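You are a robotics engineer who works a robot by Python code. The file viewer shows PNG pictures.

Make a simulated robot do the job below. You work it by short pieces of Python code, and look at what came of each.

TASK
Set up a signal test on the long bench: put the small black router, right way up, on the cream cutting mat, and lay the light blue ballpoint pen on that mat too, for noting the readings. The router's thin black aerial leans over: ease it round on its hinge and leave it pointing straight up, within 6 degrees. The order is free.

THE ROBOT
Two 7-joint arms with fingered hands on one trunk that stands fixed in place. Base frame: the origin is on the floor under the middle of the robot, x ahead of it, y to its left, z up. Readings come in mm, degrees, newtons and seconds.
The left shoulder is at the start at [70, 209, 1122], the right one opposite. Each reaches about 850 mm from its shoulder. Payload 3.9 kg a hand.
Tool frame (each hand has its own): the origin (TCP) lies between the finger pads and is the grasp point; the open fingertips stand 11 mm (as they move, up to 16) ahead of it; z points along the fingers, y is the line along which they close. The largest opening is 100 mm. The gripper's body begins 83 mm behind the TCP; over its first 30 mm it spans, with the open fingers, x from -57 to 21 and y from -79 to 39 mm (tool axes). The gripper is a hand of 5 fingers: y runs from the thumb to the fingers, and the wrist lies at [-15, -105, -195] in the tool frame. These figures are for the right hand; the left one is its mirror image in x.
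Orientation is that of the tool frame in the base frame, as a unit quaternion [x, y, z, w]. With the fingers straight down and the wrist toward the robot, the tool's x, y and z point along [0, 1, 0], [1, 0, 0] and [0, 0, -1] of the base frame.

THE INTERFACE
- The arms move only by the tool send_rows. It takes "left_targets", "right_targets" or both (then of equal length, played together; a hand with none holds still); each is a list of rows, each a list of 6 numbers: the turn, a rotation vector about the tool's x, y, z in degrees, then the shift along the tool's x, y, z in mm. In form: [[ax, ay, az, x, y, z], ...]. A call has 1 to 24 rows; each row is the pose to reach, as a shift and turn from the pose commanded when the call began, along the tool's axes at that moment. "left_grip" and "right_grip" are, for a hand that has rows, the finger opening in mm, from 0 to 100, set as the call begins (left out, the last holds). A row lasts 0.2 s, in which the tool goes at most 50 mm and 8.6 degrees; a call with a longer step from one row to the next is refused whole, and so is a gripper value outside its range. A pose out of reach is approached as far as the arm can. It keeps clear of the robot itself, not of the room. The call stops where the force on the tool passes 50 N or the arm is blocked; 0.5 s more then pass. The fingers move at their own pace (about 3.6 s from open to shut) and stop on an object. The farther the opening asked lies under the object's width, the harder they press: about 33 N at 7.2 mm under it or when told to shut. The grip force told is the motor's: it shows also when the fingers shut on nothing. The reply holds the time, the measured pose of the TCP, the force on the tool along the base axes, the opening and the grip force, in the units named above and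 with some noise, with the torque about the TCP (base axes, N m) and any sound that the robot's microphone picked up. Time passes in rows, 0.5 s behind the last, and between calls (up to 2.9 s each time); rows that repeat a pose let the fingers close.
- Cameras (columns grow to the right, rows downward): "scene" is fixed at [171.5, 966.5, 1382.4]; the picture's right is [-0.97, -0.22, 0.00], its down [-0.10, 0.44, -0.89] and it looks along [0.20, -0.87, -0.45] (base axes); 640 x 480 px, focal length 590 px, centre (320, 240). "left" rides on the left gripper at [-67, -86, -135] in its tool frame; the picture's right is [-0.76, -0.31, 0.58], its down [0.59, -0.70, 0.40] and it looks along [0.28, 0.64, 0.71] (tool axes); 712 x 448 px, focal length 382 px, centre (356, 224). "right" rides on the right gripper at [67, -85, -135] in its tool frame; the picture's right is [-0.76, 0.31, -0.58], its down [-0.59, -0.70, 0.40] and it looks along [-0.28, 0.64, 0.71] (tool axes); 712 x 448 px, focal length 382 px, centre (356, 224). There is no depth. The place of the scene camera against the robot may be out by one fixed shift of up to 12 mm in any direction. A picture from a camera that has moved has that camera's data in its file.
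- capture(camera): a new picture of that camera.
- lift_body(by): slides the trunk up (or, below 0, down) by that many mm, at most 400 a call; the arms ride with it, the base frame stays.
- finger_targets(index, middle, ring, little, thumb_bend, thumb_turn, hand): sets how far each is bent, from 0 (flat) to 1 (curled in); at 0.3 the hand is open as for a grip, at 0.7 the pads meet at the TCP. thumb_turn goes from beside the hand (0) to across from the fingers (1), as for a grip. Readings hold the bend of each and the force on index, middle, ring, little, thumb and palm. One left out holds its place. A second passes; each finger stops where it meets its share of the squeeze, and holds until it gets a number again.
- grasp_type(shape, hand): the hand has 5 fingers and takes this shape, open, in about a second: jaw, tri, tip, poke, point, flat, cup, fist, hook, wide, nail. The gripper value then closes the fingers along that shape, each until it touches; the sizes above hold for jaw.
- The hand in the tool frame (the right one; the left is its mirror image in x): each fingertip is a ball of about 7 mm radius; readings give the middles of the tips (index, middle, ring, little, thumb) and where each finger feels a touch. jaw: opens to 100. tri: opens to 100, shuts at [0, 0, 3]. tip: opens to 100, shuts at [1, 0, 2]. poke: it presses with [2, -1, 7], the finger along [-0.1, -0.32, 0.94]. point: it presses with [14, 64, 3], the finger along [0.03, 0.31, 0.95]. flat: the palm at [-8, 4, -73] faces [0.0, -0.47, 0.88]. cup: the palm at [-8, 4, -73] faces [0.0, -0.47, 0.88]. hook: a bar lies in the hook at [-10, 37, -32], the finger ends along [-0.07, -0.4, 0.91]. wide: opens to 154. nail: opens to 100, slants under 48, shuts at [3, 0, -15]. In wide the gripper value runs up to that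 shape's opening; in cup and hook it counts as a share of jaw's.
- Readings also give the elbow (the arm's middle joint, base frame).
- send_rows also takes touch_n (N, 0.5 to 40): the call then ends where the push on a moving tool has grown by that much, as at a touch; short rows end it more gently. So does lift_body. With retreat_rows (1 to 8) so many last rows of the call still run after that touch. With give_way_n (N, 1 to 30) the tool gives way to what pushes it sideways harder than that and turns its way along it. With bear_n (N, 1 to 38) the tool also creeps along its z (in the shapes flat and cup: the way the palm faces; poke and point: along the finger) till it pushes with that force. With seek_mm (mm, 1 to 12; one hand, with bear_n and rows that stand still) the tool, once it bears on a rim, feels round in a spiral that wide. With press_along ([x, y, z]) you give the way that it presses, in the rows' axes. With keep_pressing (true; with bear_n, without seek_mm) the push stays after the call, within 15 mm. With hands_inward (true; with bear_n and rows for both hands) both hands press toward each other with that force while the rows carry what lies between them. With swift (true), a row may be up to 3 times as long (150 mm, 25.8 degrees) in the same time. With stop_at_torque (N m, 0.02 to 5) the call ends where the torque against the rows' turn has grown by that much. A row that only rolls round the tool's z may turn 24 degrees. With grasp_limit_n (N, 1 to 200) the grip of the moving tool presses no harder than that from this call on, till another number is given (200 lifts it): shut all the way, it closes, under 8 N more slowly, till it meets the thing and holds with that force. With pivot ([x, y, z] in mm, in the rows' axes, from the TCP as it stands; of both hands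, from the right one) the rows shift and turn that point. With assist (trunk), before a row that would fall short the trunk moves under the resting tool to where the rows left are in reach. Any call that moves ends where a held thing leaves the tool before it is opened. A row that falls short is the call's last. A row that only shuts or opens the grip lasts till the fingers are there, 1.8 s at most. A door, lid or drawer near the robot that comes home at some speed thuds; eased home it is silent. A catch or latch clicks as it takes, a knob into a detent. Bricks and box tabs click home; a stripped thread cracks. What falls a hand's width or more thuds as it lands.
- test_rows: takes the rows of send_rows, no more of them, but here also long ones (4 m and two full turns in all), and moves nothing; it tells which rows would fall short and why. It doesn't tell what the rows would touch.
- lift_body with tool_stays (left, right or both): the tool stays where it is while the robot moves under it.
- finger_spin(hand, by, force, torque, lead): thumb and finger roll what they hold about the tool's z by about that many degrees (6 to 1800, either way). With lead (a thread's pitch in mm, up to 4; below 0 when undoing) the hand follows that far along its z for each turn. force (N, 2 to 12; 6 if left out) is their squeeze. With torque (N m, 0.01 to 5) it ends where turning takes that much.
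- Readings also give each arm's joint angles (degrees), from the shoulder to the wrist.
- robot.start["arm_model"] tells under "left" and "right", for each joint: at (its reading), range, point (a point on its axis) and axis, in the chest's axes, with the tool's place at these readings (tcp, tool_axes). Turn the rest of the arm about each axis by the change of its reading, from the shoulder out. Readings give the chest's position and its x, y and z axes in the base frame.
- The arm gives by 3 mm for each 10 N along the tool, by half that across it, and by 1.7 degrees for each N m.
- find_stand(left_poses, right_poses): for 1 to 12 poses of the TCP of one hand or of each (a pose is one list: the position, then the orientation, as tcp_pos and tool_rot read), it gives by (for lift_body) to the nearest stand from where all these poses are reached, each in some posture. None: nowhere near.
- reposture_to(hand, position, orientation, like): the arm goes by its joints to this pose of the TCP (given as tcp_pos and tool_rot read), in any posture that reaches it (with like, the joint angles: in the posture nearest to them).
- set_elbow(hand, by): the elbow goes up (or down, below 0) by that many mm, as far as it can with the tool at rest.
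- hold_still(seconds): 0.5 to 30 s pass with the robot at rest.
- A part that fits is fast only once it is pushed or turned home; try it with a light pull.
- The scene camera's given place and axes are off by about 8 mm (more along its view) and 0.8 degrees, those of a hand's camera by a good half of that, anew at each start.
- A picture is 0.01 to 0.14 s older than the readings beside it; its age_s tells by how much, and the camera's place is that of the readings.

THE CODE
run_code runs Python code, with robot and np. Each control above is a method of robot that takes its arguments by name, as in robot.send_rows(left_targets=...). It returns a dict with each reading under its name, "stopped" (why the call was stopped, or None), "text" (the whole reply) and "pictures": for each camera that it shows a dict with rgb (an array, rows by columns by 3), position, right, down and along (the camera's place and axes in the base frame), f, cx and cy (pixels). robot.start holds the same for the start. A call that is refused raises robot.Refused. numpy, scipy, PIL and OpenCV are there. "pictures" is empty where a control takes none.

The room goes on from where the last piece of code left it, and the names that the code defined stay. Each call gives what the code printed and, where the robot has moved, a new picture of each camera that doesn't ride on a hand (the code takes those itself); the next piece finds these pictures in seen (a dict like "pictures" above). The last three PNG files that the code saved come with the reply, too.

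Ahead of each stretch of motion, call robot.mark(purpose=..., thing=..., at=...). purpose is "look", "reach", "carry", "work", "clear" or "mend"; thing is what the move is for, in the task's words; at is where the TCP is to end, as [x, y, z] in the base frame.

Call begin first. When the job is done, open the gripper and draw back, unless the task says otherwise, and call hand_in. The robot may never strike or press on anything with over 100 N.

Request:
begin()

```text
The code runs in /workdir/runs/start0.
t: 0.0
left_tcp_pos: [469.7, 221.9, 1123.3]
left_tool_rot: [0.661, 0.75, 0.0, 0.0]
left_wrist_force: [1.3, 0.7, 0.0]
left_torque: [-0.01, -0.01, -0.02]
left_finger_gap: 99.8
left_grip_force: 0.2
left_shape: jaw
left_bend: [0.3, 0.3, 0.3, 0.3, 0.3, 0.98]
left_finger forces: [0.1, 0.0, 0.0, 0.1, 0.0, 0.0]
left_fingertips: [[-6.4, 54.9, -0.2], [11.8, 56.7, 4.1], [27.9, 58.1, 0.1], [43.1, 53.4, -21.2], [0.6, -58.0, 2.9]]
left_joint angles: [167.5, 62.6, 41.9, 123.0, 70.2, 89.7, -148.7]
left_elbow: [123.7, 456.3, 1262.9]
right_tcp_pos: [415.9, -119.1, 1171.7]
right_tool_rot: [0.661, 0.75, -0.001, 0.0]
right_wrist_force: [0.7, 0.2, -0.3]
right_torque: [-0.02, -0.01, 0.0]
right_finger_gap: 99.9
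right_grip_force: 0.0
right_shape: jaw
right_bend: [0.3, 0.3, 0.3, 0.3, 0.3, 0.98]
right_finger forces: [0.1, 0.0, 0.0, 0.0, 0.0, 0.0]
right_fingertips: [[5.7, 55.5, 0.4], [-11.2, 56.3, 4.0], [-28.1, 57.2, 0.8], [-42.9, 52.9, -21.2], [0.3, -58.3, 3.1]]
right_joint angles: [169.6, 52.1, 53.4, 123.6, -42.0, -86.2, 79.4]
right_elbow: [124.2, -423.5, 1311.2]
trunk travel left (down, up): [-763.0, 77.0]
chest position: [0.3, -1.4, 1122.2]
chest axes: [[1.0, 0.0, 0.0], [0.0, 1.0, 0.0], [0.0, 0.0, 1.0]]
at 0 s; pictures: scene
```

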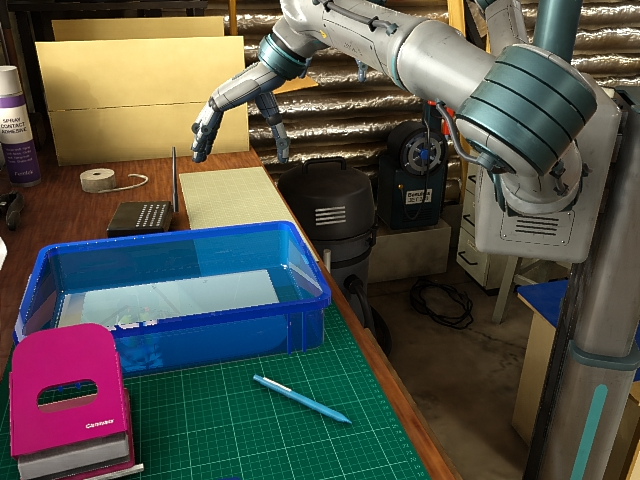

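```python
from PIL import Image
import json
print(robot.start.keys())
print(robot.start['arm_model'])
P={}
for c in ['scene','left','right']:
    r=robot.capture(camera=c)
    p=r['pictures'][c]; P[c]=p
    print(c,{k:v for k,v in p.items() if k!='rgb'})
    im=Image.fromarray(p['rgb']); im=im.resize((im.width*2,im.height*2),Image.LANCZOS); im.save(c+'.png')
```

```text
dict_keys(['stopped', 'text', 't', 'left_tcp_pos', 'left_tool_rot', 'left_wrist_force', 'left_torque', 'left_finger_gap', 'left_grip_force', 'left_shape', 'left_bend', 'left_finger forces', 'left_fingertips', 'left_joint angles', 'left_elbow', 'right_tcp_pos', 'right_tool_rot', 'right_wrist_force', 'right_torque', 'right_finger_gap', 'right_grip_force', 'right_shape', 'right_bend', 'right_finger forces', 'right_fingertips', 'right_joint angles', 'right_elbow', 'trunk travel left (down, up)', 'chest position', 'chest axes', 'pictures', 'arm_model'])
{'left': {'at': [167.54, 62.62, 41.94, 122.98, 70.23, 89.65, -148.65], 'range': [[-66.0, 170.0], [-23.0, 147.0], [-147.0, 147.0], [2.0, 144.0], [-164.0, 164.0], [-164.0, 164.0], [-172.0, 172.0]], 'point': [[70.0, 139.5, 0.0], [70.0, 208.7, 0.0], [78.6, 285.5, 38.8], [123.9, 455.5, 141.8], [211.7, 392.7, 171.3], [363.5, 222.9, 195.8], [396.3, 227.0, 151.9]], 'axis': [[0.0, -1.0, 0.0], [-0.9764, 0.0, 0.2158], [-0.0993, -0.8879, -0.4491], [0.51, 0.3422, -0.7892], [-0.6627, 0.7412, -0.1069], [-0.034, 0.7411, 0.6705], [-0.5972, -0.075, 0.7986]], 'slides': [False, False, False, False, False, False, False], 'tcp': [469.7, 221.1, 0.9], 'tool_axes': [[-0.1248, 0.9922, -0.0001], [0.9922, 0.1248, 0.0001], [0.0001, -0.0001, -1.0]]}, 'right': {'at': [169.6, 52.11, 53.36, 123.55, -41.98, -86.2, 79.4], 'range': [[-66.0, 170.0], [-23.0, 147.0], [-147.0, 147.0], [2.0, 144.0],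 [-164.0, 164.0], [-164.0, 164.0], [-172.0, 172.0]], 'point': [[70.0, -139.5, 0.0], [70.0, -208.7, 0.0], [79.6, -277.0, 52.2], [122.7, -421.5, 189.3], [193.4, -341.7, 223.0], [313.2, -147.7, 244.9], [346.1, -143.5, 201.0]], 'axis': [[0.0, -1.0, 0.0], [0.9836, 0.0, -0.1805], [0.1109, -0.7892, 0.604], [-0.7042, 0.3665, 0.6081], [0.5231, 0.8469, 0.0955], [0.993, -0.0355, 0.1127], [0.5971, 0.0753, -0.7987]], 'slides': [False, False, False, False, False, False, False], 'tcp': [415.7, -119.6, 49.9], 'tool_axes': [[-0.1249, 0.9922, 0.0002], [0.9922, 0.1249, 0.0], [0.0, 0.0002, -1.0]]}}
scene {'position': array([ 171.5,  966.5, 1382.4]), 'right': array([-0.975 , -0.2221,  0.    ]), 'down': array([-0.1008,  0.4423, -0.8912]), 'along': array([ 0.198 , -0.8689, -0.4536]), 'f': 589.5, 'cx': 320.0, 'cy': 240.0, 'age_s': 0.024}
left {'position': array([ 393.1,  144.2, 1257.6]), 'right': array([-0.2107, -0.7896, -0.5764]), 'down': array([-0.7717,  0.4963, -0.3977]), 'along': array([ 0.6001,  0.3609, -0.7139]), 'f': 381.7, 'cx': 356.0, 'cy': 224.0, 'age_s': 0.021}
right {'position': array([ 321.4,  -64.1, 1306. ]), 'right': array([ 0.3988, -0.7135,  0.576 ]), 'down': array([-0.6239, -0.6715, -0.3997]), 'along': array([ 0.672, -0.2  , -0.713]), 'f': 381.7, 'cx': 356.0, 'cy': 224.0, 'age_s': 0.044}
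at 0 s; pictures: scene.png, left.png, right.png
```

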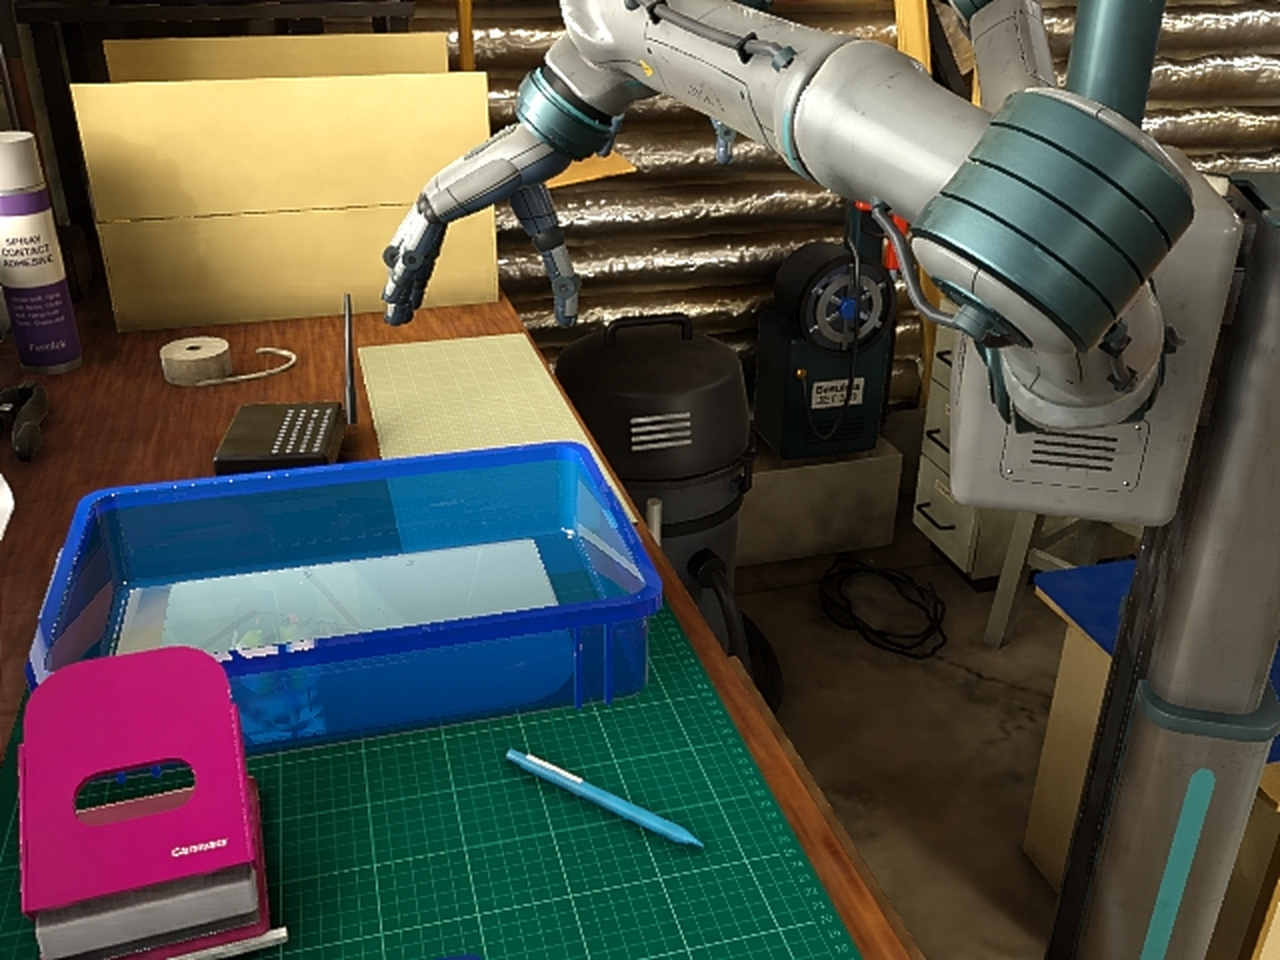

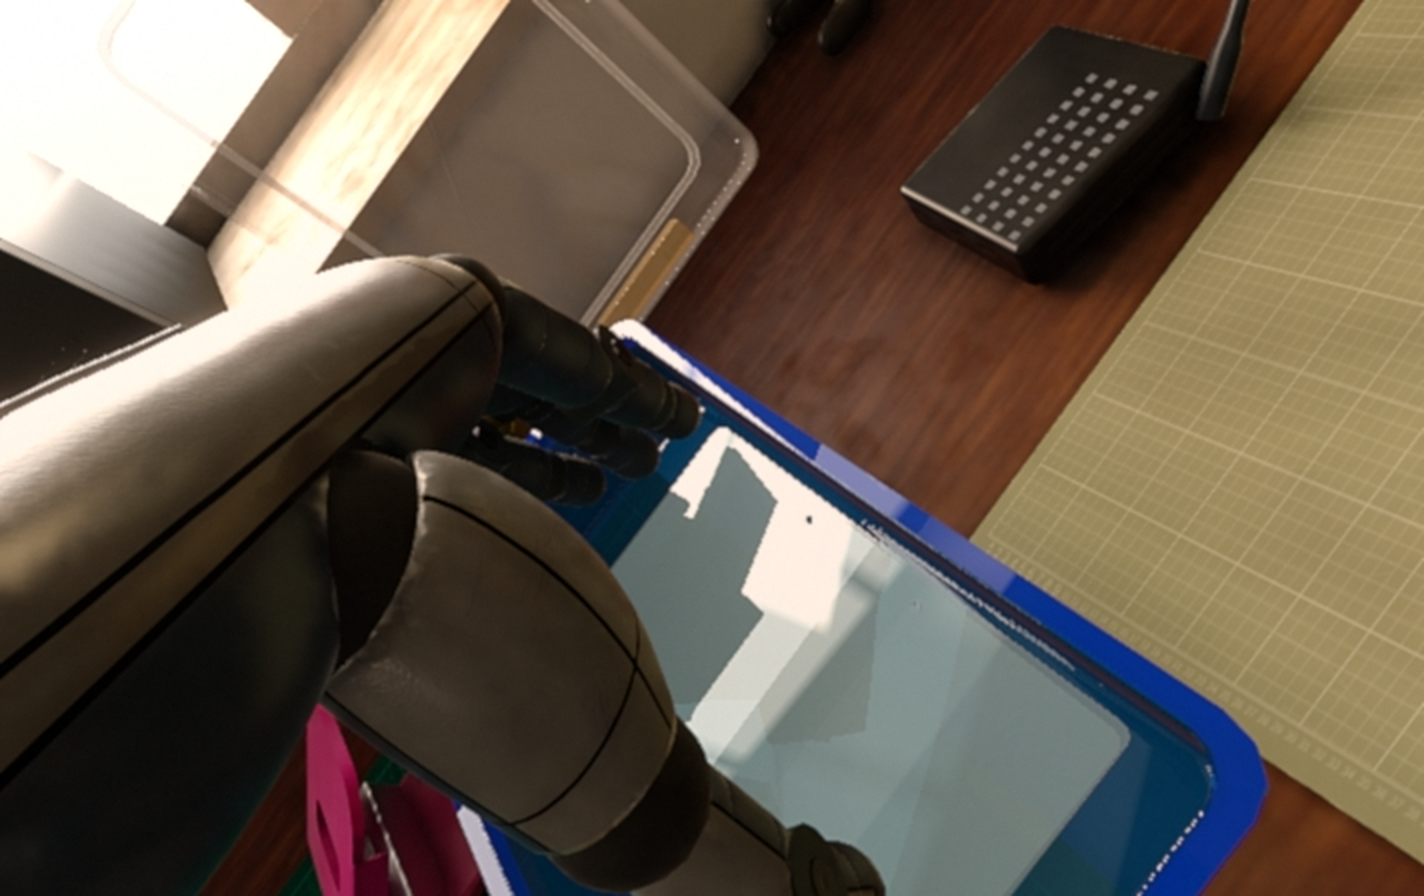

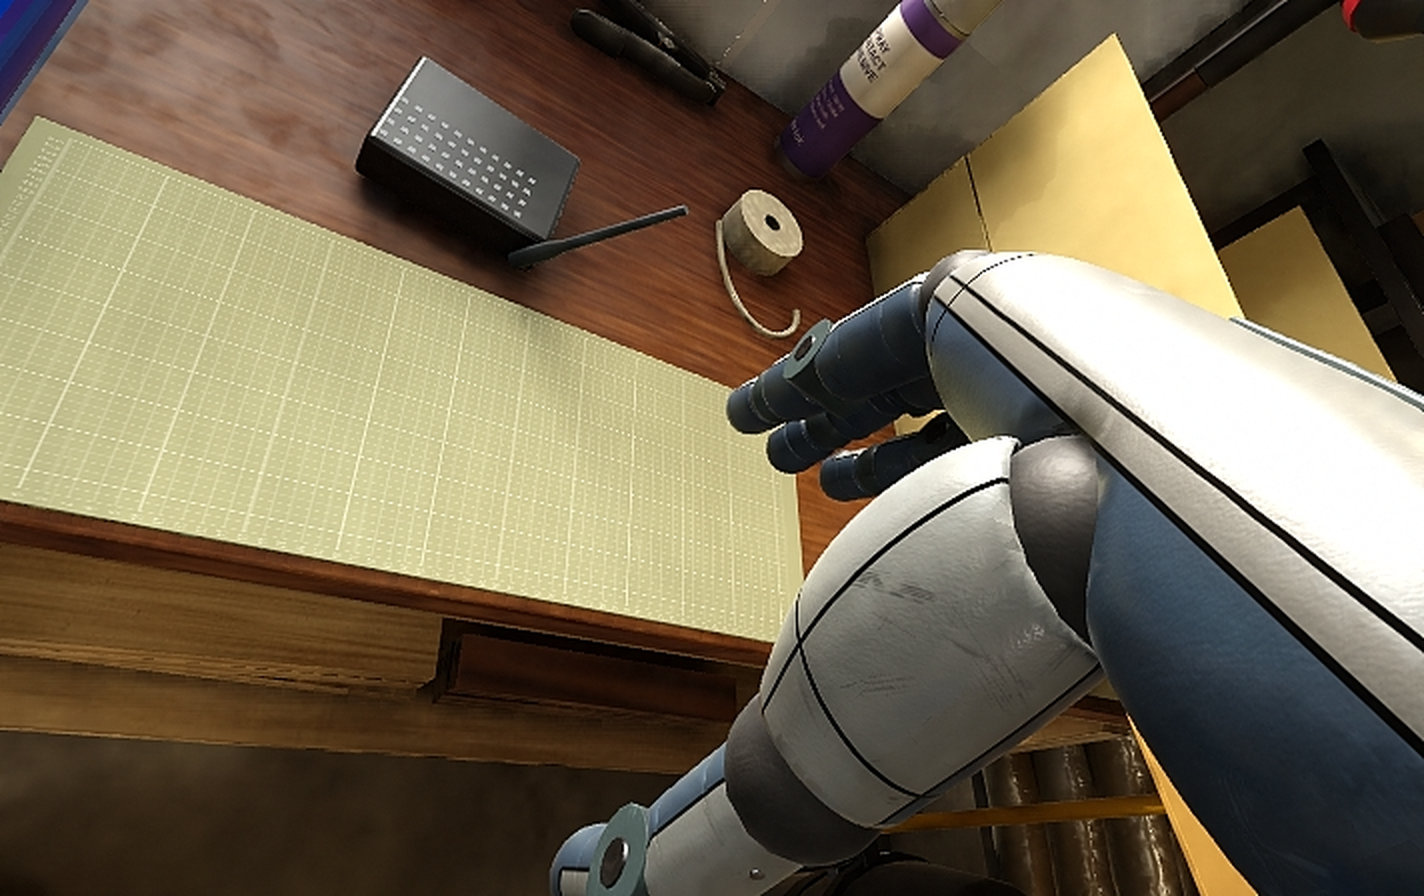

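```python
from PIL import ImageDraw
from scipy.spatial.transform import Rotation as Rot
def ray(p,u,v):
    d=p['along']+p['right']*(u-p['cx'])/p['f']+p['down']*(v-p['cy'])/p['f']
    return np.array(p['position'],float),d/np.linalg.norm(d)
def proj(p,X):
    d=np.array(X,float)-p['position']; z=d@p['along']
    return np.array([p['cx']+p['f']*(d@p['right'])/z,p['cy']+p['f']*(d@p['down'])/z])
def onz(p,u,v,z):
    o,d=ray(p,u,v); return o+d*(z-o[2])/d[2]
def tri(*obs):
    A=np.zeros((3,3));b=np.zeros(3)
    for p,u,v in obs:
        o,d=ray(p,u,v);M=np.eye(3)-np.outer(d,d);A+=M;b+=M@o
    X=np.linalg.solve(A,b)
    return X.round(1),[np.round(proj(p,X)-[u,v],1).tolist() for p,u,v in obs]
def crop(p,box,s,name,gam=0.6,step=20,pts=None):
    a=(255*(p['rgb']/255.)**gam).astype(np.uint8)
    im=Image.fromarray(a).crop(box); im=im.resize((im.width*s,im.height*s),Image.BICUBIC)
    d=ImageDraw.Draw(im)
    for u in range((box[0]//step+1)*step,box[2],step):
        x=(u-box[0])*s; d.line([(x,0),(x,8)],fill='yellow'); d.text((x+2,8),str(u),fill='yellow')
        for v in range((box[1]//step+1)*step,box[3],step):
            y=(v-box[1])*s; d.ellipse([x-1,y-1,x+1,y+1],fill='cyan')
    for v in range((box[1]//step+1)*step,box[3],step):
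        y=(v-box[1])*s; d.line([(0,y),(8,y)],fill='yellow'); d.text((10,y-5),str(v),fill='yellow')
    if pts is not None:
        for X in pts:
            u,v=proj(p,X); x=(u-box[0])*s;y=(v-box[1])*s; d.ellipse([x-3,y-3,x+3,y+3],outline='red')
    im.save(name)
crop(P['scene'],(90,135,210,250),8,'a.png',step=10)
crop(P['left'],(435,0,645,155),6,'b.png')
crop(P['right'],(165,15,365,150),6,'c.png')
```

```text
at 0 s; pictures: a.png, b.png, c.png
```

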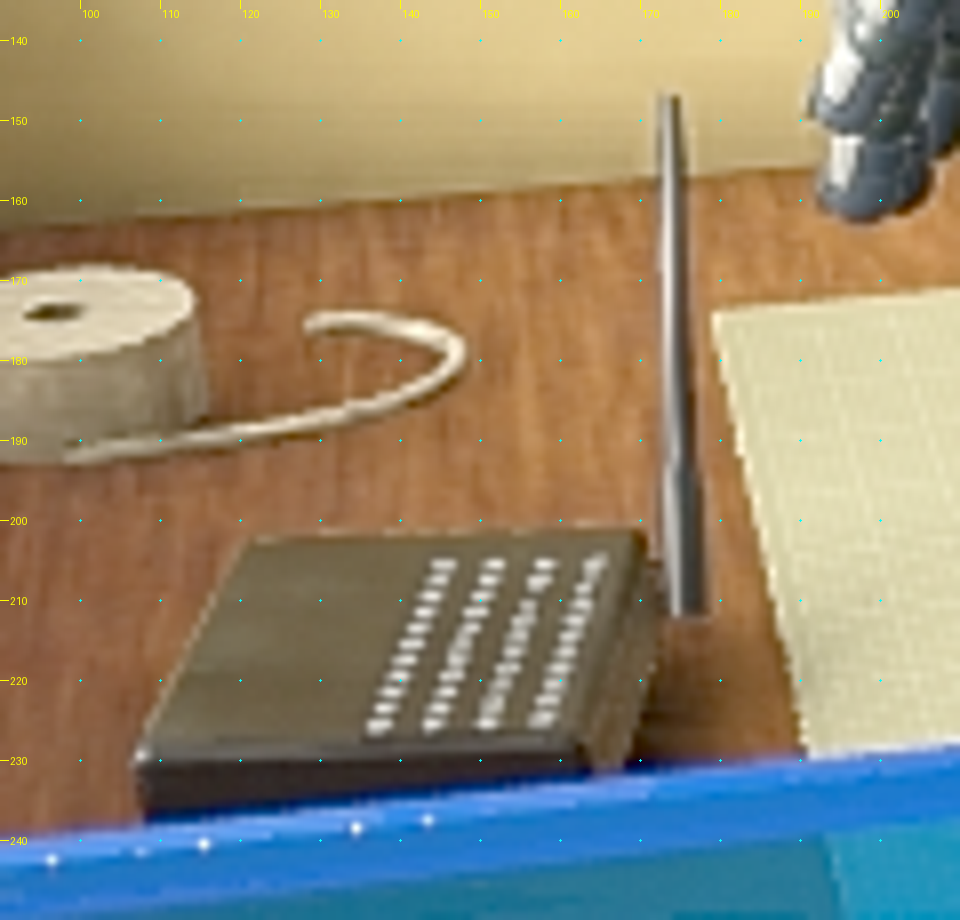

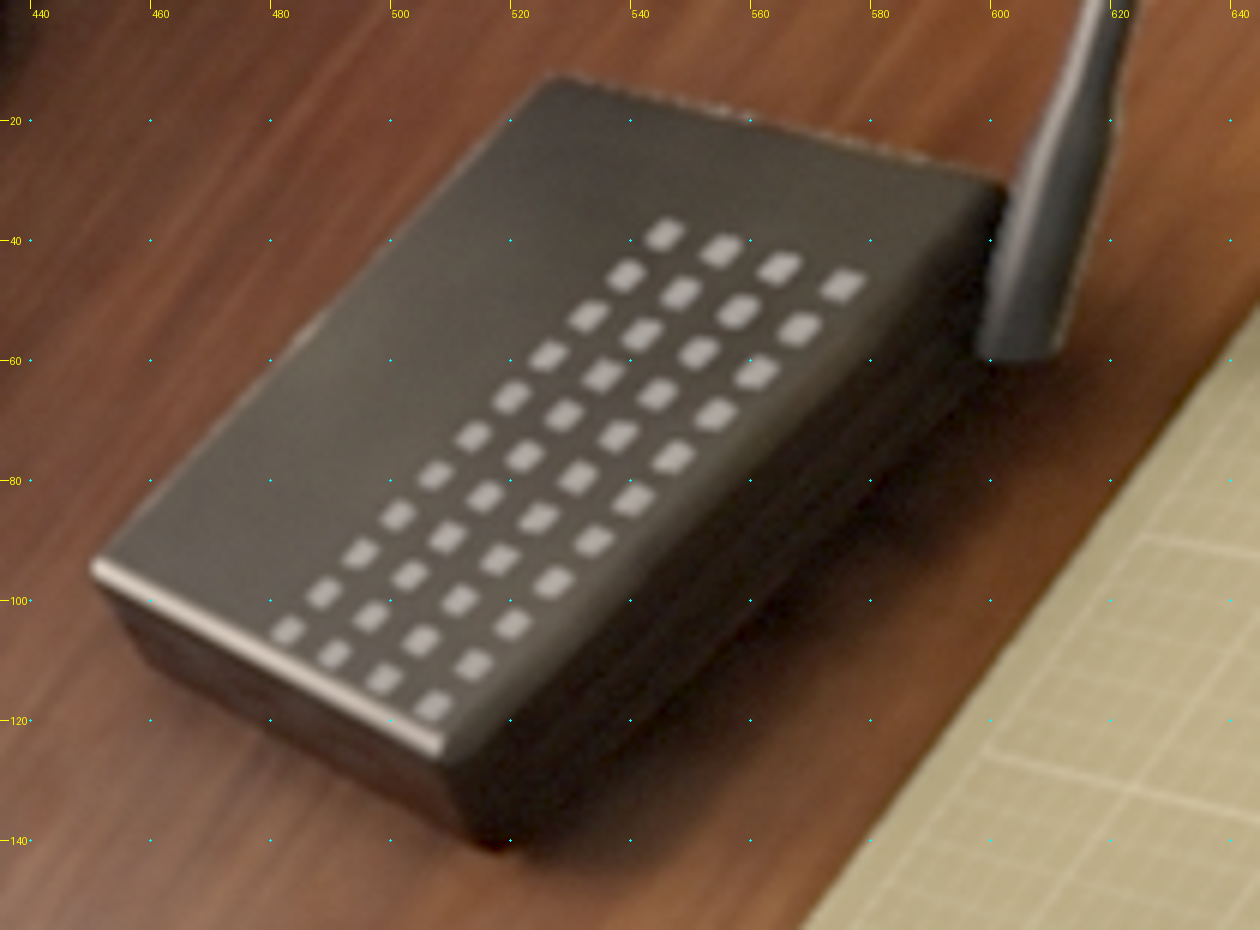

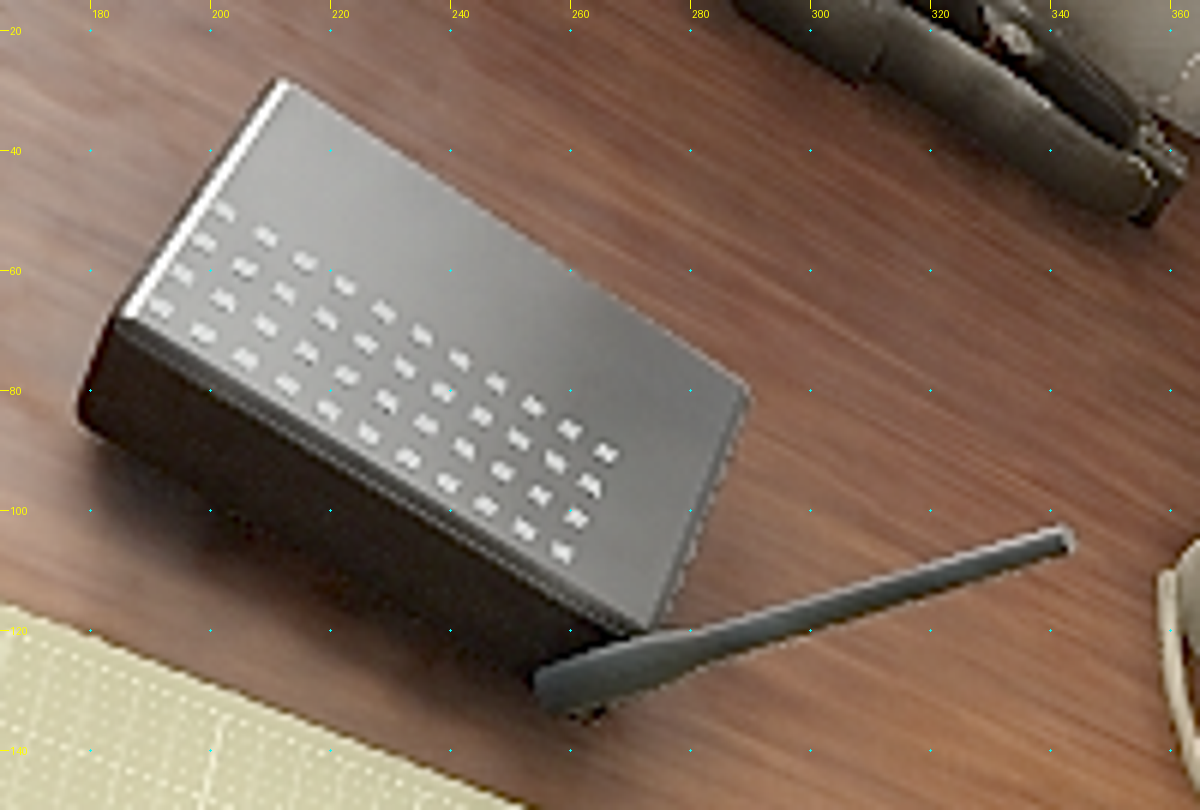

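```python
S,L,R=P['scene'],P['left'],P['right']
obs={
'd_farL':((137.3,225.8),(482.8,105.2),(202.3,50.2)),
'd_nearL':((157.5,225),(507,117.5),(191.7,66.2)),
'd_farR':((145.6,205.6),(545.7,39),(266,90.5)),
'd_nearR':((164.5,205.2),(575.5,47.5),(258.7,107)),
'c_farL':((107,229.5),(450,94),(212,28)),
'c_nearL':((163,228.5),(509.5,126.5),(184.5,68)),
'c_farR':((121,202.3),(526,12),(290,79.5)),
'c_nearR':((170.5,201.5),(602,30),(273,120.5)),
'b_nearL':(None,(518,142),(178,85)),
'ant_base':((175.8,211.5),(604.5,58.5),(255.5,130.5)),
'ant_tip':((173.8,147),None,(343,104.7)),
'matfarR':((179,174),None,None),
'twine':((96.5,174),None,(386,110.5)),
}
for k,o in obs.items():
    ob=[(p,*x) for p,x in zip((S,L,R),o) if x]
    if len(ob)>1: print(k,tri(*ob), tri(*ob[1:]) if len(ob)==3 else '')
crop(S,(235,360,365,440),8,'a.png',step=10,gam=0.8)
```

```text
d_farL (array([700.1, 122.7, 938.7]), [[-3.4, -3.4], [1.7, 4.8], [-0.8, 2.5]]) (array([699.1, 122. , 945.4]), [[0.6, 1.0], [0.7, -0.7]])
d_nearL (array([667.5, 111.2, 938.2]), [[-3.5, -3.4], [1.7, 5.1], [-0.8, 2.8]]) (array([666.7, 110.6, 945.3]), [[0.6, 1.0], [0.7, -0.6]])
d_farR (array([727.8,  39.2, 939.7]), [[-3.2, -3.4], [1.8, 5.0], [-1.2, 2.4]]) (array([727.7,  39.3, 945.5]), [[0.5, 0.8], [0.5, -0.5]])
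d_nearR (array([695.2,  27.4, 938.8]), [[-3.4, -3.5], [1.5, 5.5], [-1.2, 2.9]]) (array([694.5,  27.7, 945.8]), [[0.4, 0.7], [0.4, -0.4]])
c_farL (array([746.2, 144.3, 936.8]), [[-3.1, -3.5], [1.6, 4.6], [-0.5, 2.2]]) (array([743.9, 143.1, 944. ]), [[0.7, 1.1], [0.8, -0.8]])
c_nearL (array([657.9, 113.9, 935.1]), [[-4.5, -4.1], [1.9, 5.5], [-1.7, 3.9]]) (array([657.7, 113.2, 943.3]), [[0.3, 0.5], [0.4, -0.3]])
c_farR (array([782.2,  33.1, 938.9]), [[-2.9, -3.5], [1.8, 4.7], [-1.1, 2.0]]) (array([782. ,  33.2, 944.4]), [[0.5, 0.9], [0.5, -0.5]])
c_nearR (array([695.7,   2.9, 937.5]), [[-3.7, -4.1], [1.0, 6.6], [-1.4, 3.5]]) (array([693.8,   3.5, 946.6]), [[0.3, 0.6], [0.4, -0.3]])
b_nearL (array([657. , 112.7, 914.7]), [[0.6, 1.2], [0.9, -0.7]]) 
ant_base (array([681.3,  11. , 918.7]), [[-2.9, -2.9], [1.1, 5.5], [-0.5, 2.3]]) (array([679.8,  11.5, 926.1]), [[0.6, 1.2], [0.7, -0.6]])
ant_tip (array([ 699.3,  -48.9, 1028.4]), [[-2.3, -3.0], [-4.1, 4.5]]) 
twine (array([ 915.6, -102. ,  933.4]), [[-1.4, -1.9], [-2.0, 2.1]])
at 0 s; pictures: a.png
```

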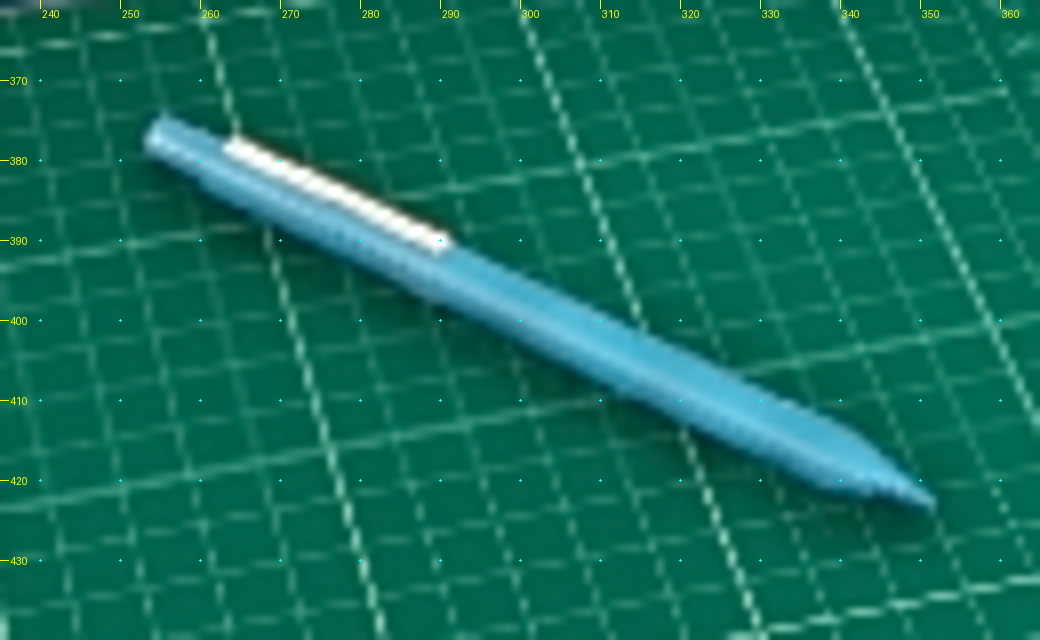

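```python
import cv2
def topview(p,z,xr,yr,s=1.0,gam=0.7):
    # image: up = +x, left = +y
    xs=np.arange(xr[1],xr[0],-1/s); ys=np.arange(yr[1],yr[0],-1/s)
    X,Y=np.meshgrid(xs,ys,indexing='ij')
    D=np.stack([X,Y,np.full_like(X,z)],-1)-p['position']
    zz=D@p['along']; u=p['cx']+p['f']*(D@p['right'])/zz-0.5; v=p['cy']+p['f']*(D@p['down'])/zz-0.5
    u[zz<0]=-10
    a=(255*(p['rgb']/255.)**gam).astype(np.uint8)
    im=Image.fromarray(cv2.remap(a,u.astype(np.float32),v.astype(np.float32),cv2.INTER_CUBIC))
    d=ImageDraw.Draw(im); st=100 if s<2 else 20
    for x in range((xr[0]//st+1)*st,xr[1],st):
        d.text((2,(xr[1]-x)*s),str(x),fill='yellow')
        for y in range((yr[0]//st+1)*st,yr[1],st):
            a_,b_=(yr[1]-y)*s,(xr[1]-x)*s; d.ellipse([a_-1.5,b_-1.5,a_+1.5,b_+1.5],fill='red')
    for y in range((yr[0]//st+1)*st,yr[1],st): d.text(((yr[1]-y)*s,2),str(y),fill='yellow')
    return im
for n,p in zip('abc',(S,L,R)): topview(p,912,(250,1050),(-500,800)).save(n+'.png')
print(onz(S,254,376.5,917),onz(S,352,423,917))
print('mat',tri((S,179,174),(R,396,206)), [onz(R,u,v,913).round() for u,v in [(18.5,58),(0,250),(386,322),(363,193),(401,290)]])
for h in ['left','right']:
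    Rm=Rot.from_quat(robot.start[h+'_tool_rot']).as_matrix()
    for t in robot.start[h+'_fingertips']:
        X=Rm@t+robot.start[h+'_tcp_pos']; print(h,X.round(),proj(S,X).round(1),proj(P[h],X).round(1))
```

```text
[371.64834164 443.5144569  917.        ] [244.01446232 492.56356713 917.        ]
mat (array([ 781.2, -216.3,  904.2]), [[-2.3, -2.4], [-3.1, 3.3]]) [array([543., 207., 913.]), array([401.,  65., 913.]), array([ 598., -283.,  913.]), array([ 750., -157.,  913.]), array([ 658., -284.,  913.])]
left [ 525.  222. 1124.] [193.2 145.3] [332.9 206. ]
left [ 524.  241. 1119.] [188.5 152.3] [312.7 226.8]
left [ 524.  257. 1123.] [183.7 153.2] [286.7 239.1]
left [ 517.  271. 1144.] [182.  141.6] [239.5 247.3]
left [ 412.  215. 1120.] [271.3 151.5] [409.8 436.5]
right [ 470. -106. 1171.] [291.3  68.4] [378.3 204.3]
right [ 473. -123. 1168.] [292.2  68.6] [397.2 224.5]
right [ 476. -140. 1171.] [292.9  65.1] [423.1 238.7]
right [ 474. -155. 1193.] [296.   51.8] [470.7 245.2]
right [ 358. -126. 1169.] [353.1  70.4] [298.8 432.5]
at 0 s; pictures: a.png, b.png, c.png
```

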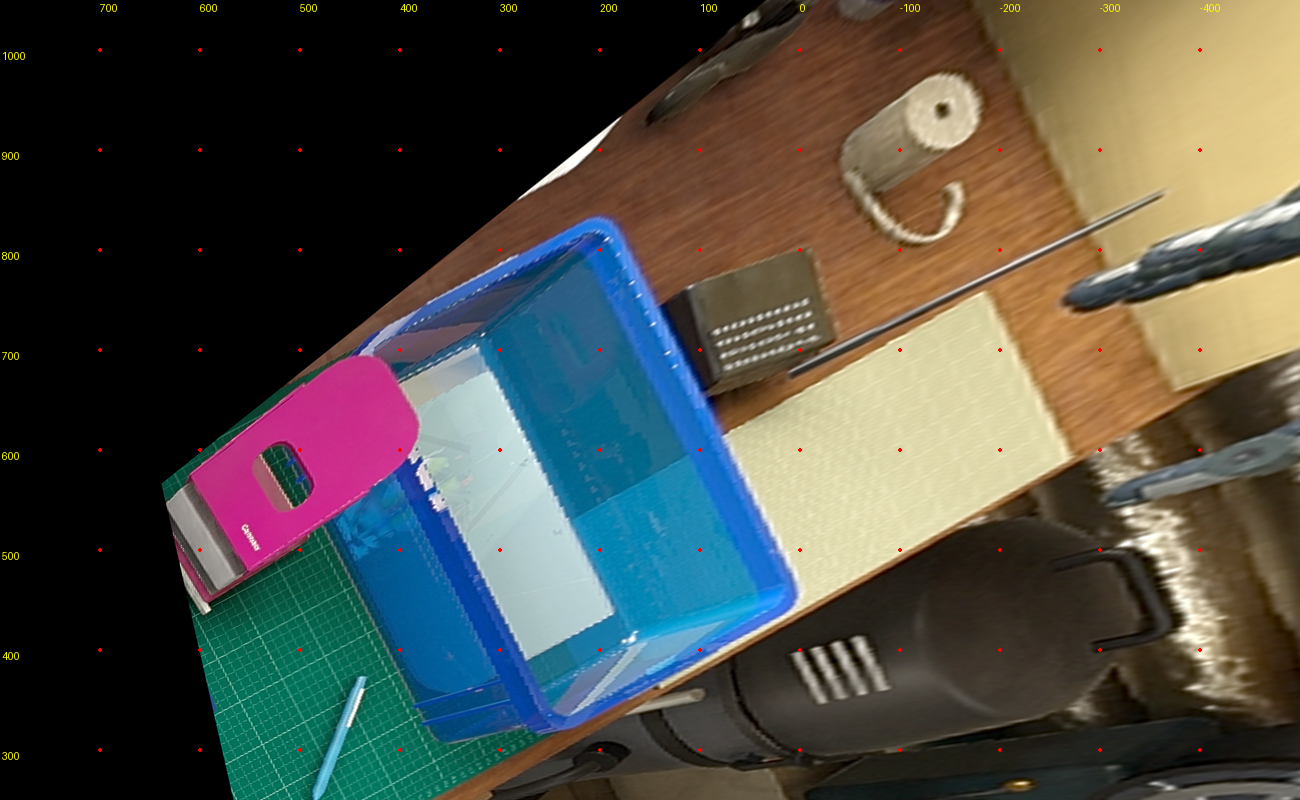

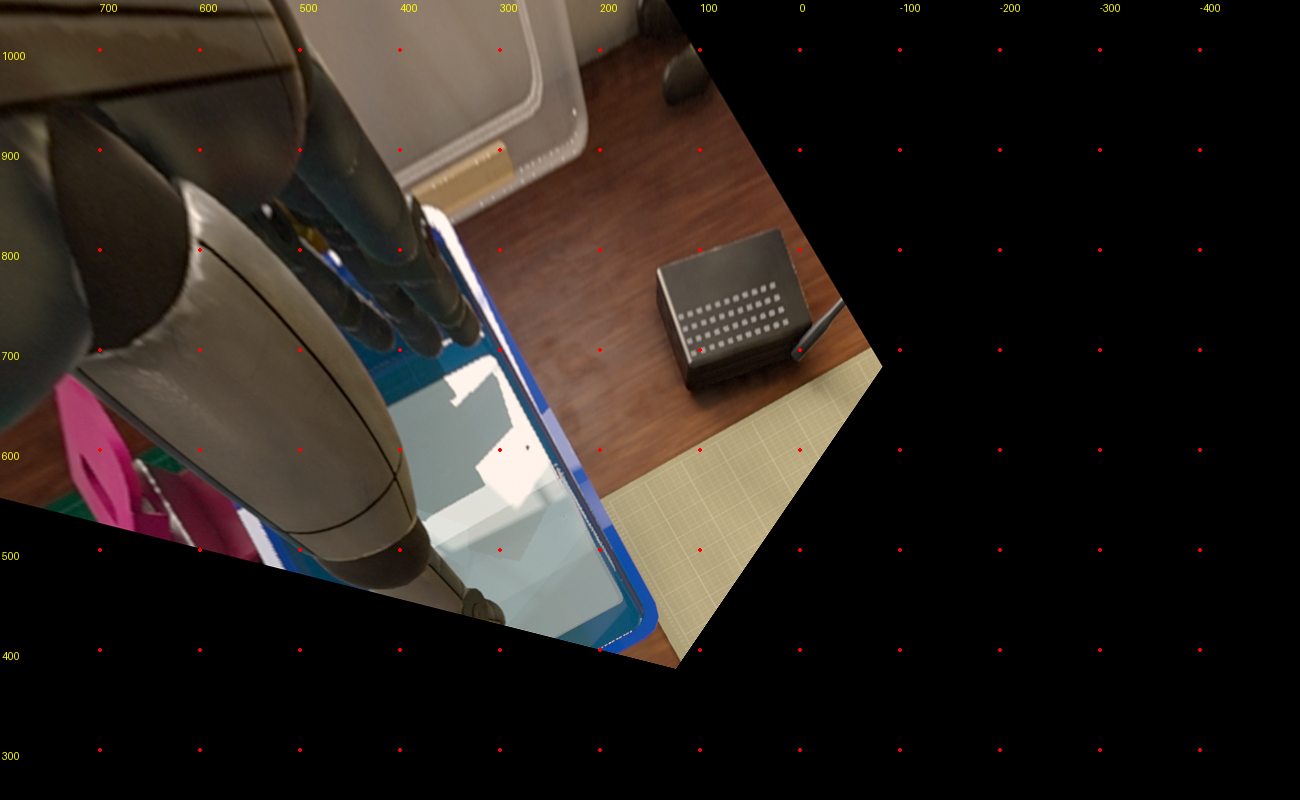

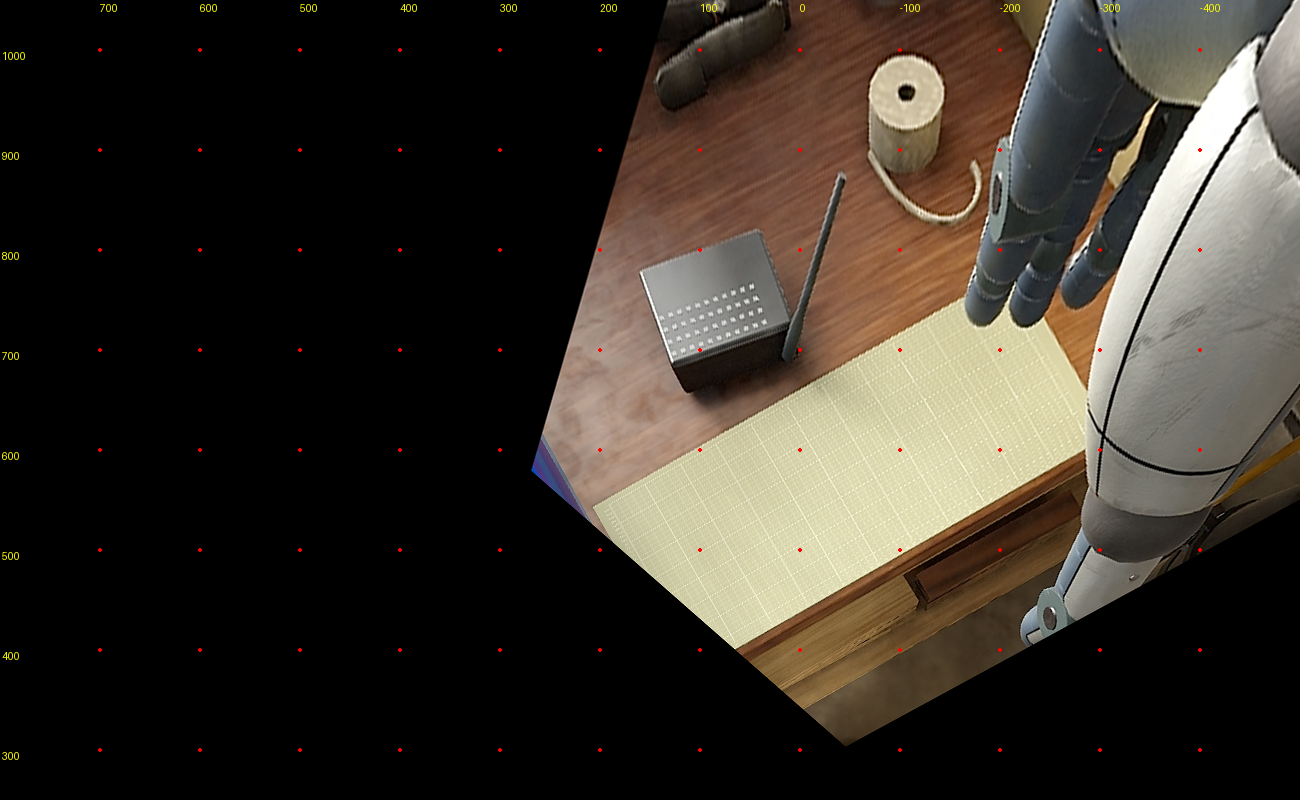

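```python
def tips(r,h):
    Rm=Rot.from_quat(r[h+'_tool_rot']).as_matrix()
    return np.array([Rm@t+r[h+'_tcp_pos'] for t in r[h+'_fingertips']])
TL,TR=tips(robot.start,'left'),tips(robot.start,'right')
crop(S,(170,40,380,175),6,'a.png',step=10,gam=0.7,pts=list(TL)+list(TR))
crop(L,(220,160,460,448),4,'b.png',gam=0.5,pts=TL)
crop(R,(260,160,500,448),4,'c.png',gam=0.6,pts=TR)
```

```text
at 0 s; pictures: a.png, b.png, c.png
```

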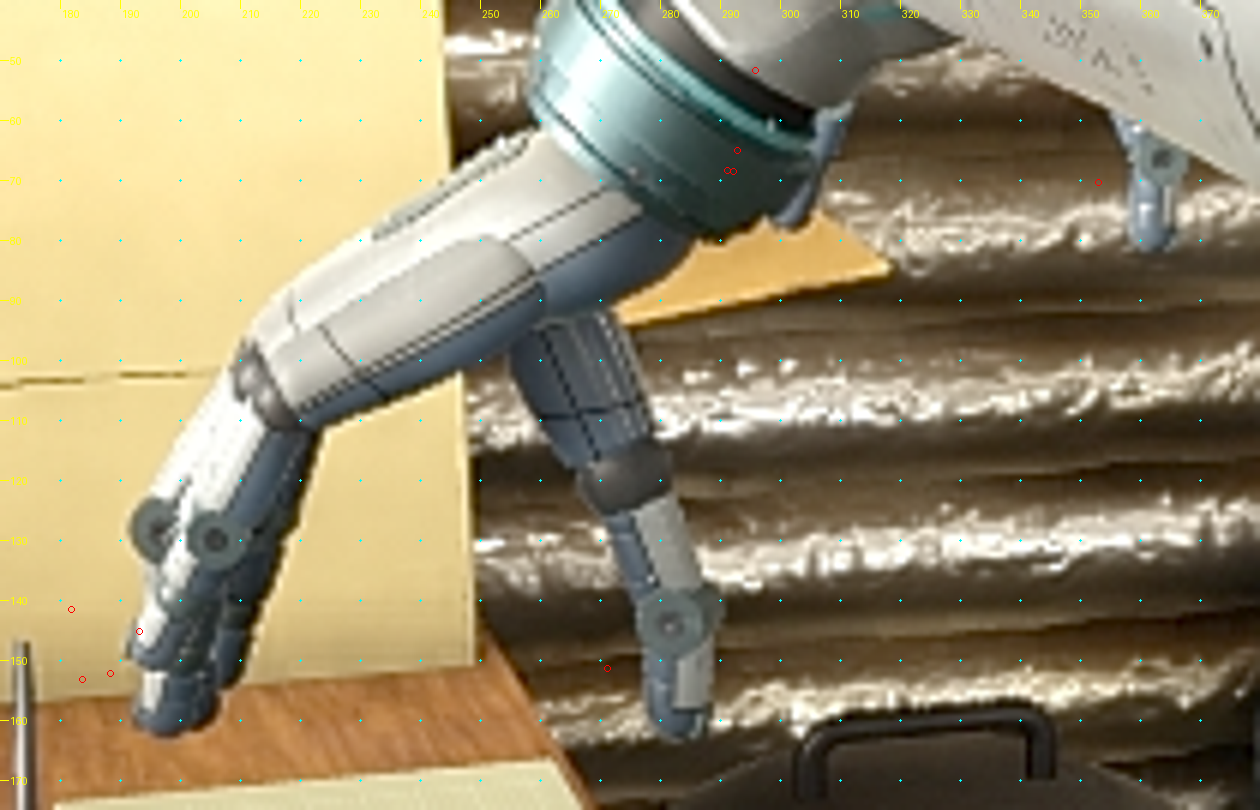

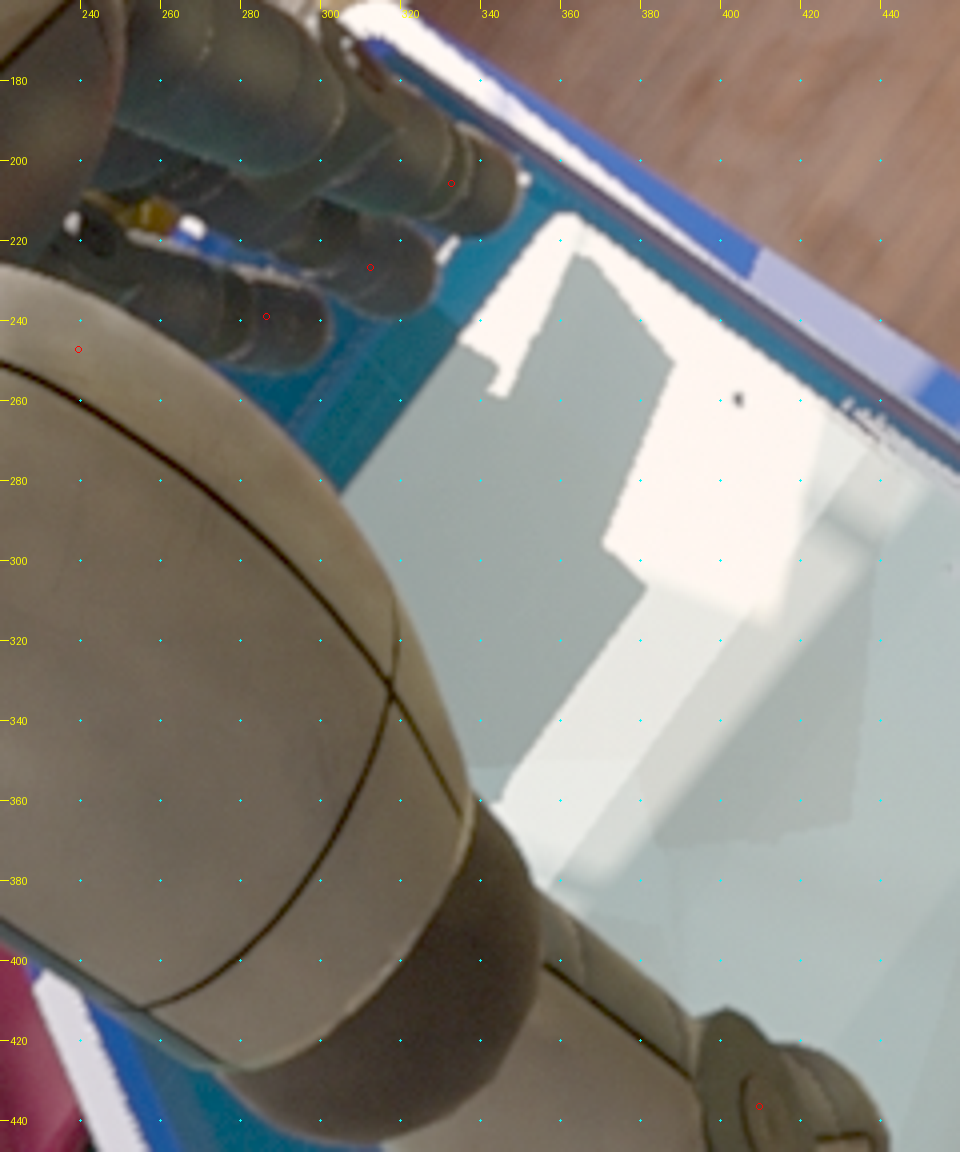

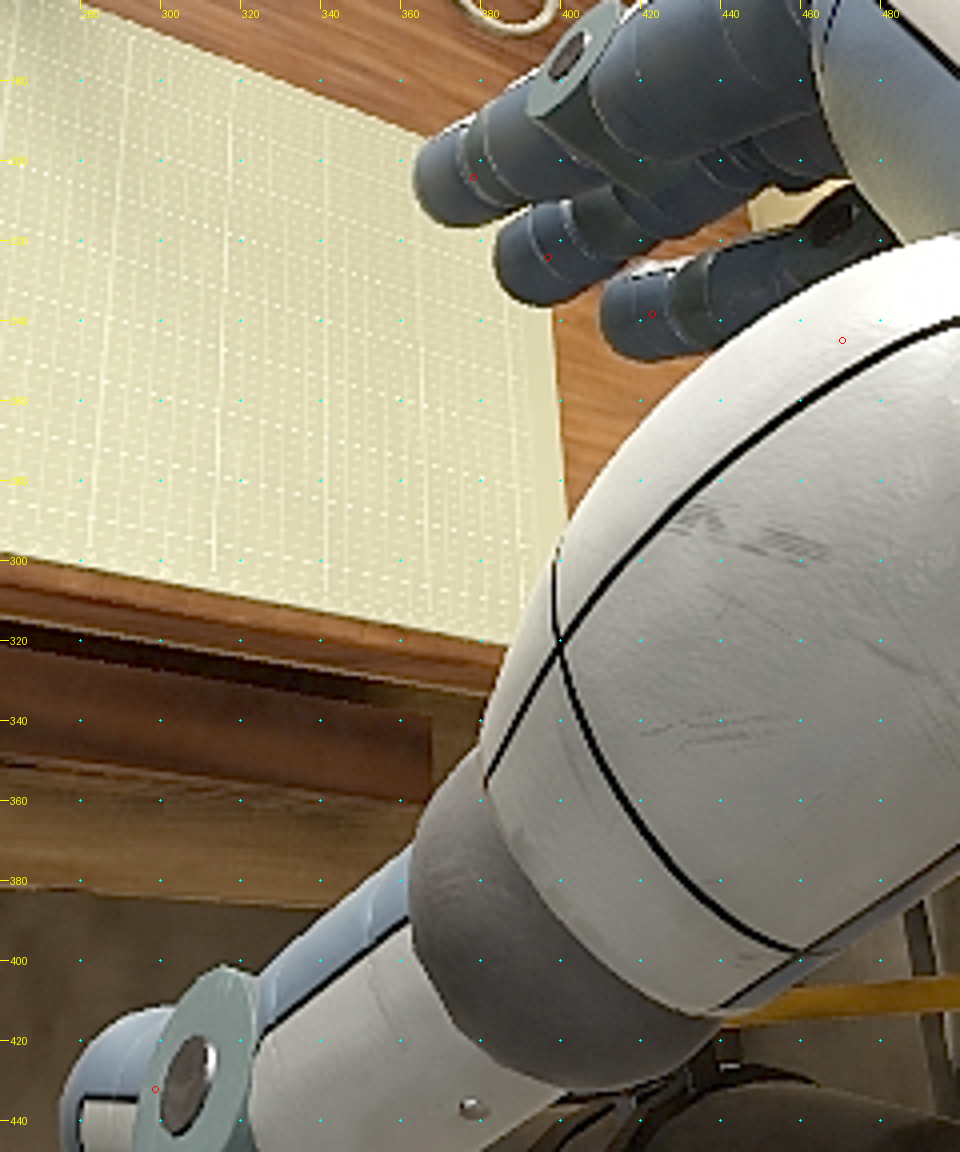

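```python
from scipy.optimize import least_squares
def corr(p,c):
    M=np.stack([p['right'],p['down'],p['along']],1)
    U,_,Vt=np.linalg.svd(M);M=U@Vt
    M2=M@Rot.from_rotvec(np.radians(c[:3])).as_matrix()
    q=dict(p);q['position']=p['position']+M@c[3:6];q['right'],q['down'],q['along']=M2.T
    return q
PIC={'S0':('scene',S),'L0':('left',L),'R0':('right',R)}
known=[('S0',TL[4],(283,157.5),1),('S0',TL[2],(197,158),1),('S0',TL[3],(196,147),1),('S0',TL[1],(201.5,157),1),('S0',TR[4],(361.8,77.7),1),('S0',TR[1],(301.5,74.5),1),
('L0',TL[0],(337,206),2),('L0',TL[1],(317,226.5),2),('L0',TL[2],(290.5,241),2),('L0',TL[4],(418,444),4),
('R0',TR[0],(376,204),2),('R0',TR[1],(395.5,224),2),('R0',TR[2],(421.5,238.5),2),('R0',TR[4],(298,435),4)]
F={k:{n:x for n,x in zip(('S0','L0','R0'),o) if x} for k,o in obs.items() if k!='matfarR'}
F['matfarR']={'S0':(179,174),'R0':(396,206)}
CI={'scene':0,'left':1,'right':2}
same_z=[['d_farL','d_nearL','d_farR','d_nearR']]
def BA(extra=None):
    ks=list(F); X0=[tri(*[(PIC[n][1],*x) for n,x in F[k].items()])[0] for k in ks]
    def res(v):
        C=v[:18].reshape(3,6);X=dict(zip(ks,v[18:].reshape(-1,3)))
        Q={n:corr(p,C[CI[c]]) for n,(c,p) in PIC.items()}
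        r=[C[0]/[.5,.5,.5,7,7,9],C[1]/[.3,.3,.3,2.5,2.5,3.5],C[2]/[.3,.3,.3,2.5,2.5,3.5]]
        for n,Xk,uv,s in known: r.append((proj(Q[n],Xk)-uv)/s)
        for k in ks:
            for n,uv in F[k].items(): r.append((proj(Q[n],X[k])-uv)/0.8)
        for g in same_z:
            z=np.array([X[k][2] for k in g]); r.append((z-z.mean())/0.3)
        if extra: r.append(extra(Q,X))
        return np.concatenate(r)
    s=least_squares(res,np.r_[np.zeros(18),np.ravel(X0)])
    C=s.x[:18].reshape(3,6);X=dict(zip(ks,s.x[18:].reshape(-1,3)))
    print('cost',s.cost,len(s.fun));print(C.round(2))
    return C,X
np.set_printoptions(suppress=True,precision=2,linewidth=150)
C,X=BA()
for k in X: print(k,X[k])
Sc,Lc,Rc=[corr(p,c) for p,c in zip((S,L,R),C)]
for z in (908,914,920): print(z,onz(Sc,254,376.5,z),onz(Sc,352,423,z))
print('tub near right',tri((Sc,296,223),(Lc,630,380)),'far right',tri((Sc,42,248),(Lc,312,160)))
a=X['ant_tip']-X['ant_base'];print(a,np.linalg.norm(a),np.degrees(np.arccos(a[2]/np.linalg.norm(a))))
topview(Sc,912,(150,550),(300,700),s=2.5).save('a.png')
topview(Rc,912,(380,820),(-330,230),s=2).save('b.png')
topview(Lc,912,(380,820),(-330,230),s=2).save('c.png')
```

```text
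cost 11.09202040995463 120
[[  0.24   0.02  -0.63 -14.29  -3.59 -11.08]
 [ -0.06  -0.19  -0.03  -1.89  -0.48   3.49]
 [  0.13   0.27   0.24   0.2    0.4    0.99]]
d_farL [711.54 125.33 936.85]
d_nearL [678.1  113.56 936.85]
d_farR [740.71  40.46 936.87]
d_nearR [706.87  28.5  936.86]
c_farL [758.87 147.26 934.43]
c_nearL [668.47 116.28 934.24]
c_farR [796.72  34.18 935.64]
c_nearR [707.2    3.38 936.13]
b_nearL [668.09 115.76 905.47]
ant_base [692.03  11.88 916.93]
ant_tip [ 715.55  -50.21 1028.25]
twine [ 936.68 -105.51  930.62]
matfarR [ 798.29 -221.43  902.74]
908 [390.17 431.52 908.  ] [257.27 481.04 908.  ]
914 [387.6  438.31 914.  ] [256.35 487.22 914.  ]
920 [385.03 445.1  920.  ] [255.44 493.39 920.  ]
tub near right (array([418.7, 145.6, 986.5]), [[-3.4, -0.4], [8.8, 9.5]]) far right (array([750.7, 321.4, 985.5]), [[0.6, 0.7], [-0.7, -0.9]])
[ 23.52 -62.09 111.32] 129.6197556926459 30.81316327666619
at 0 s; pictures: a.png, b.png, c.png
```

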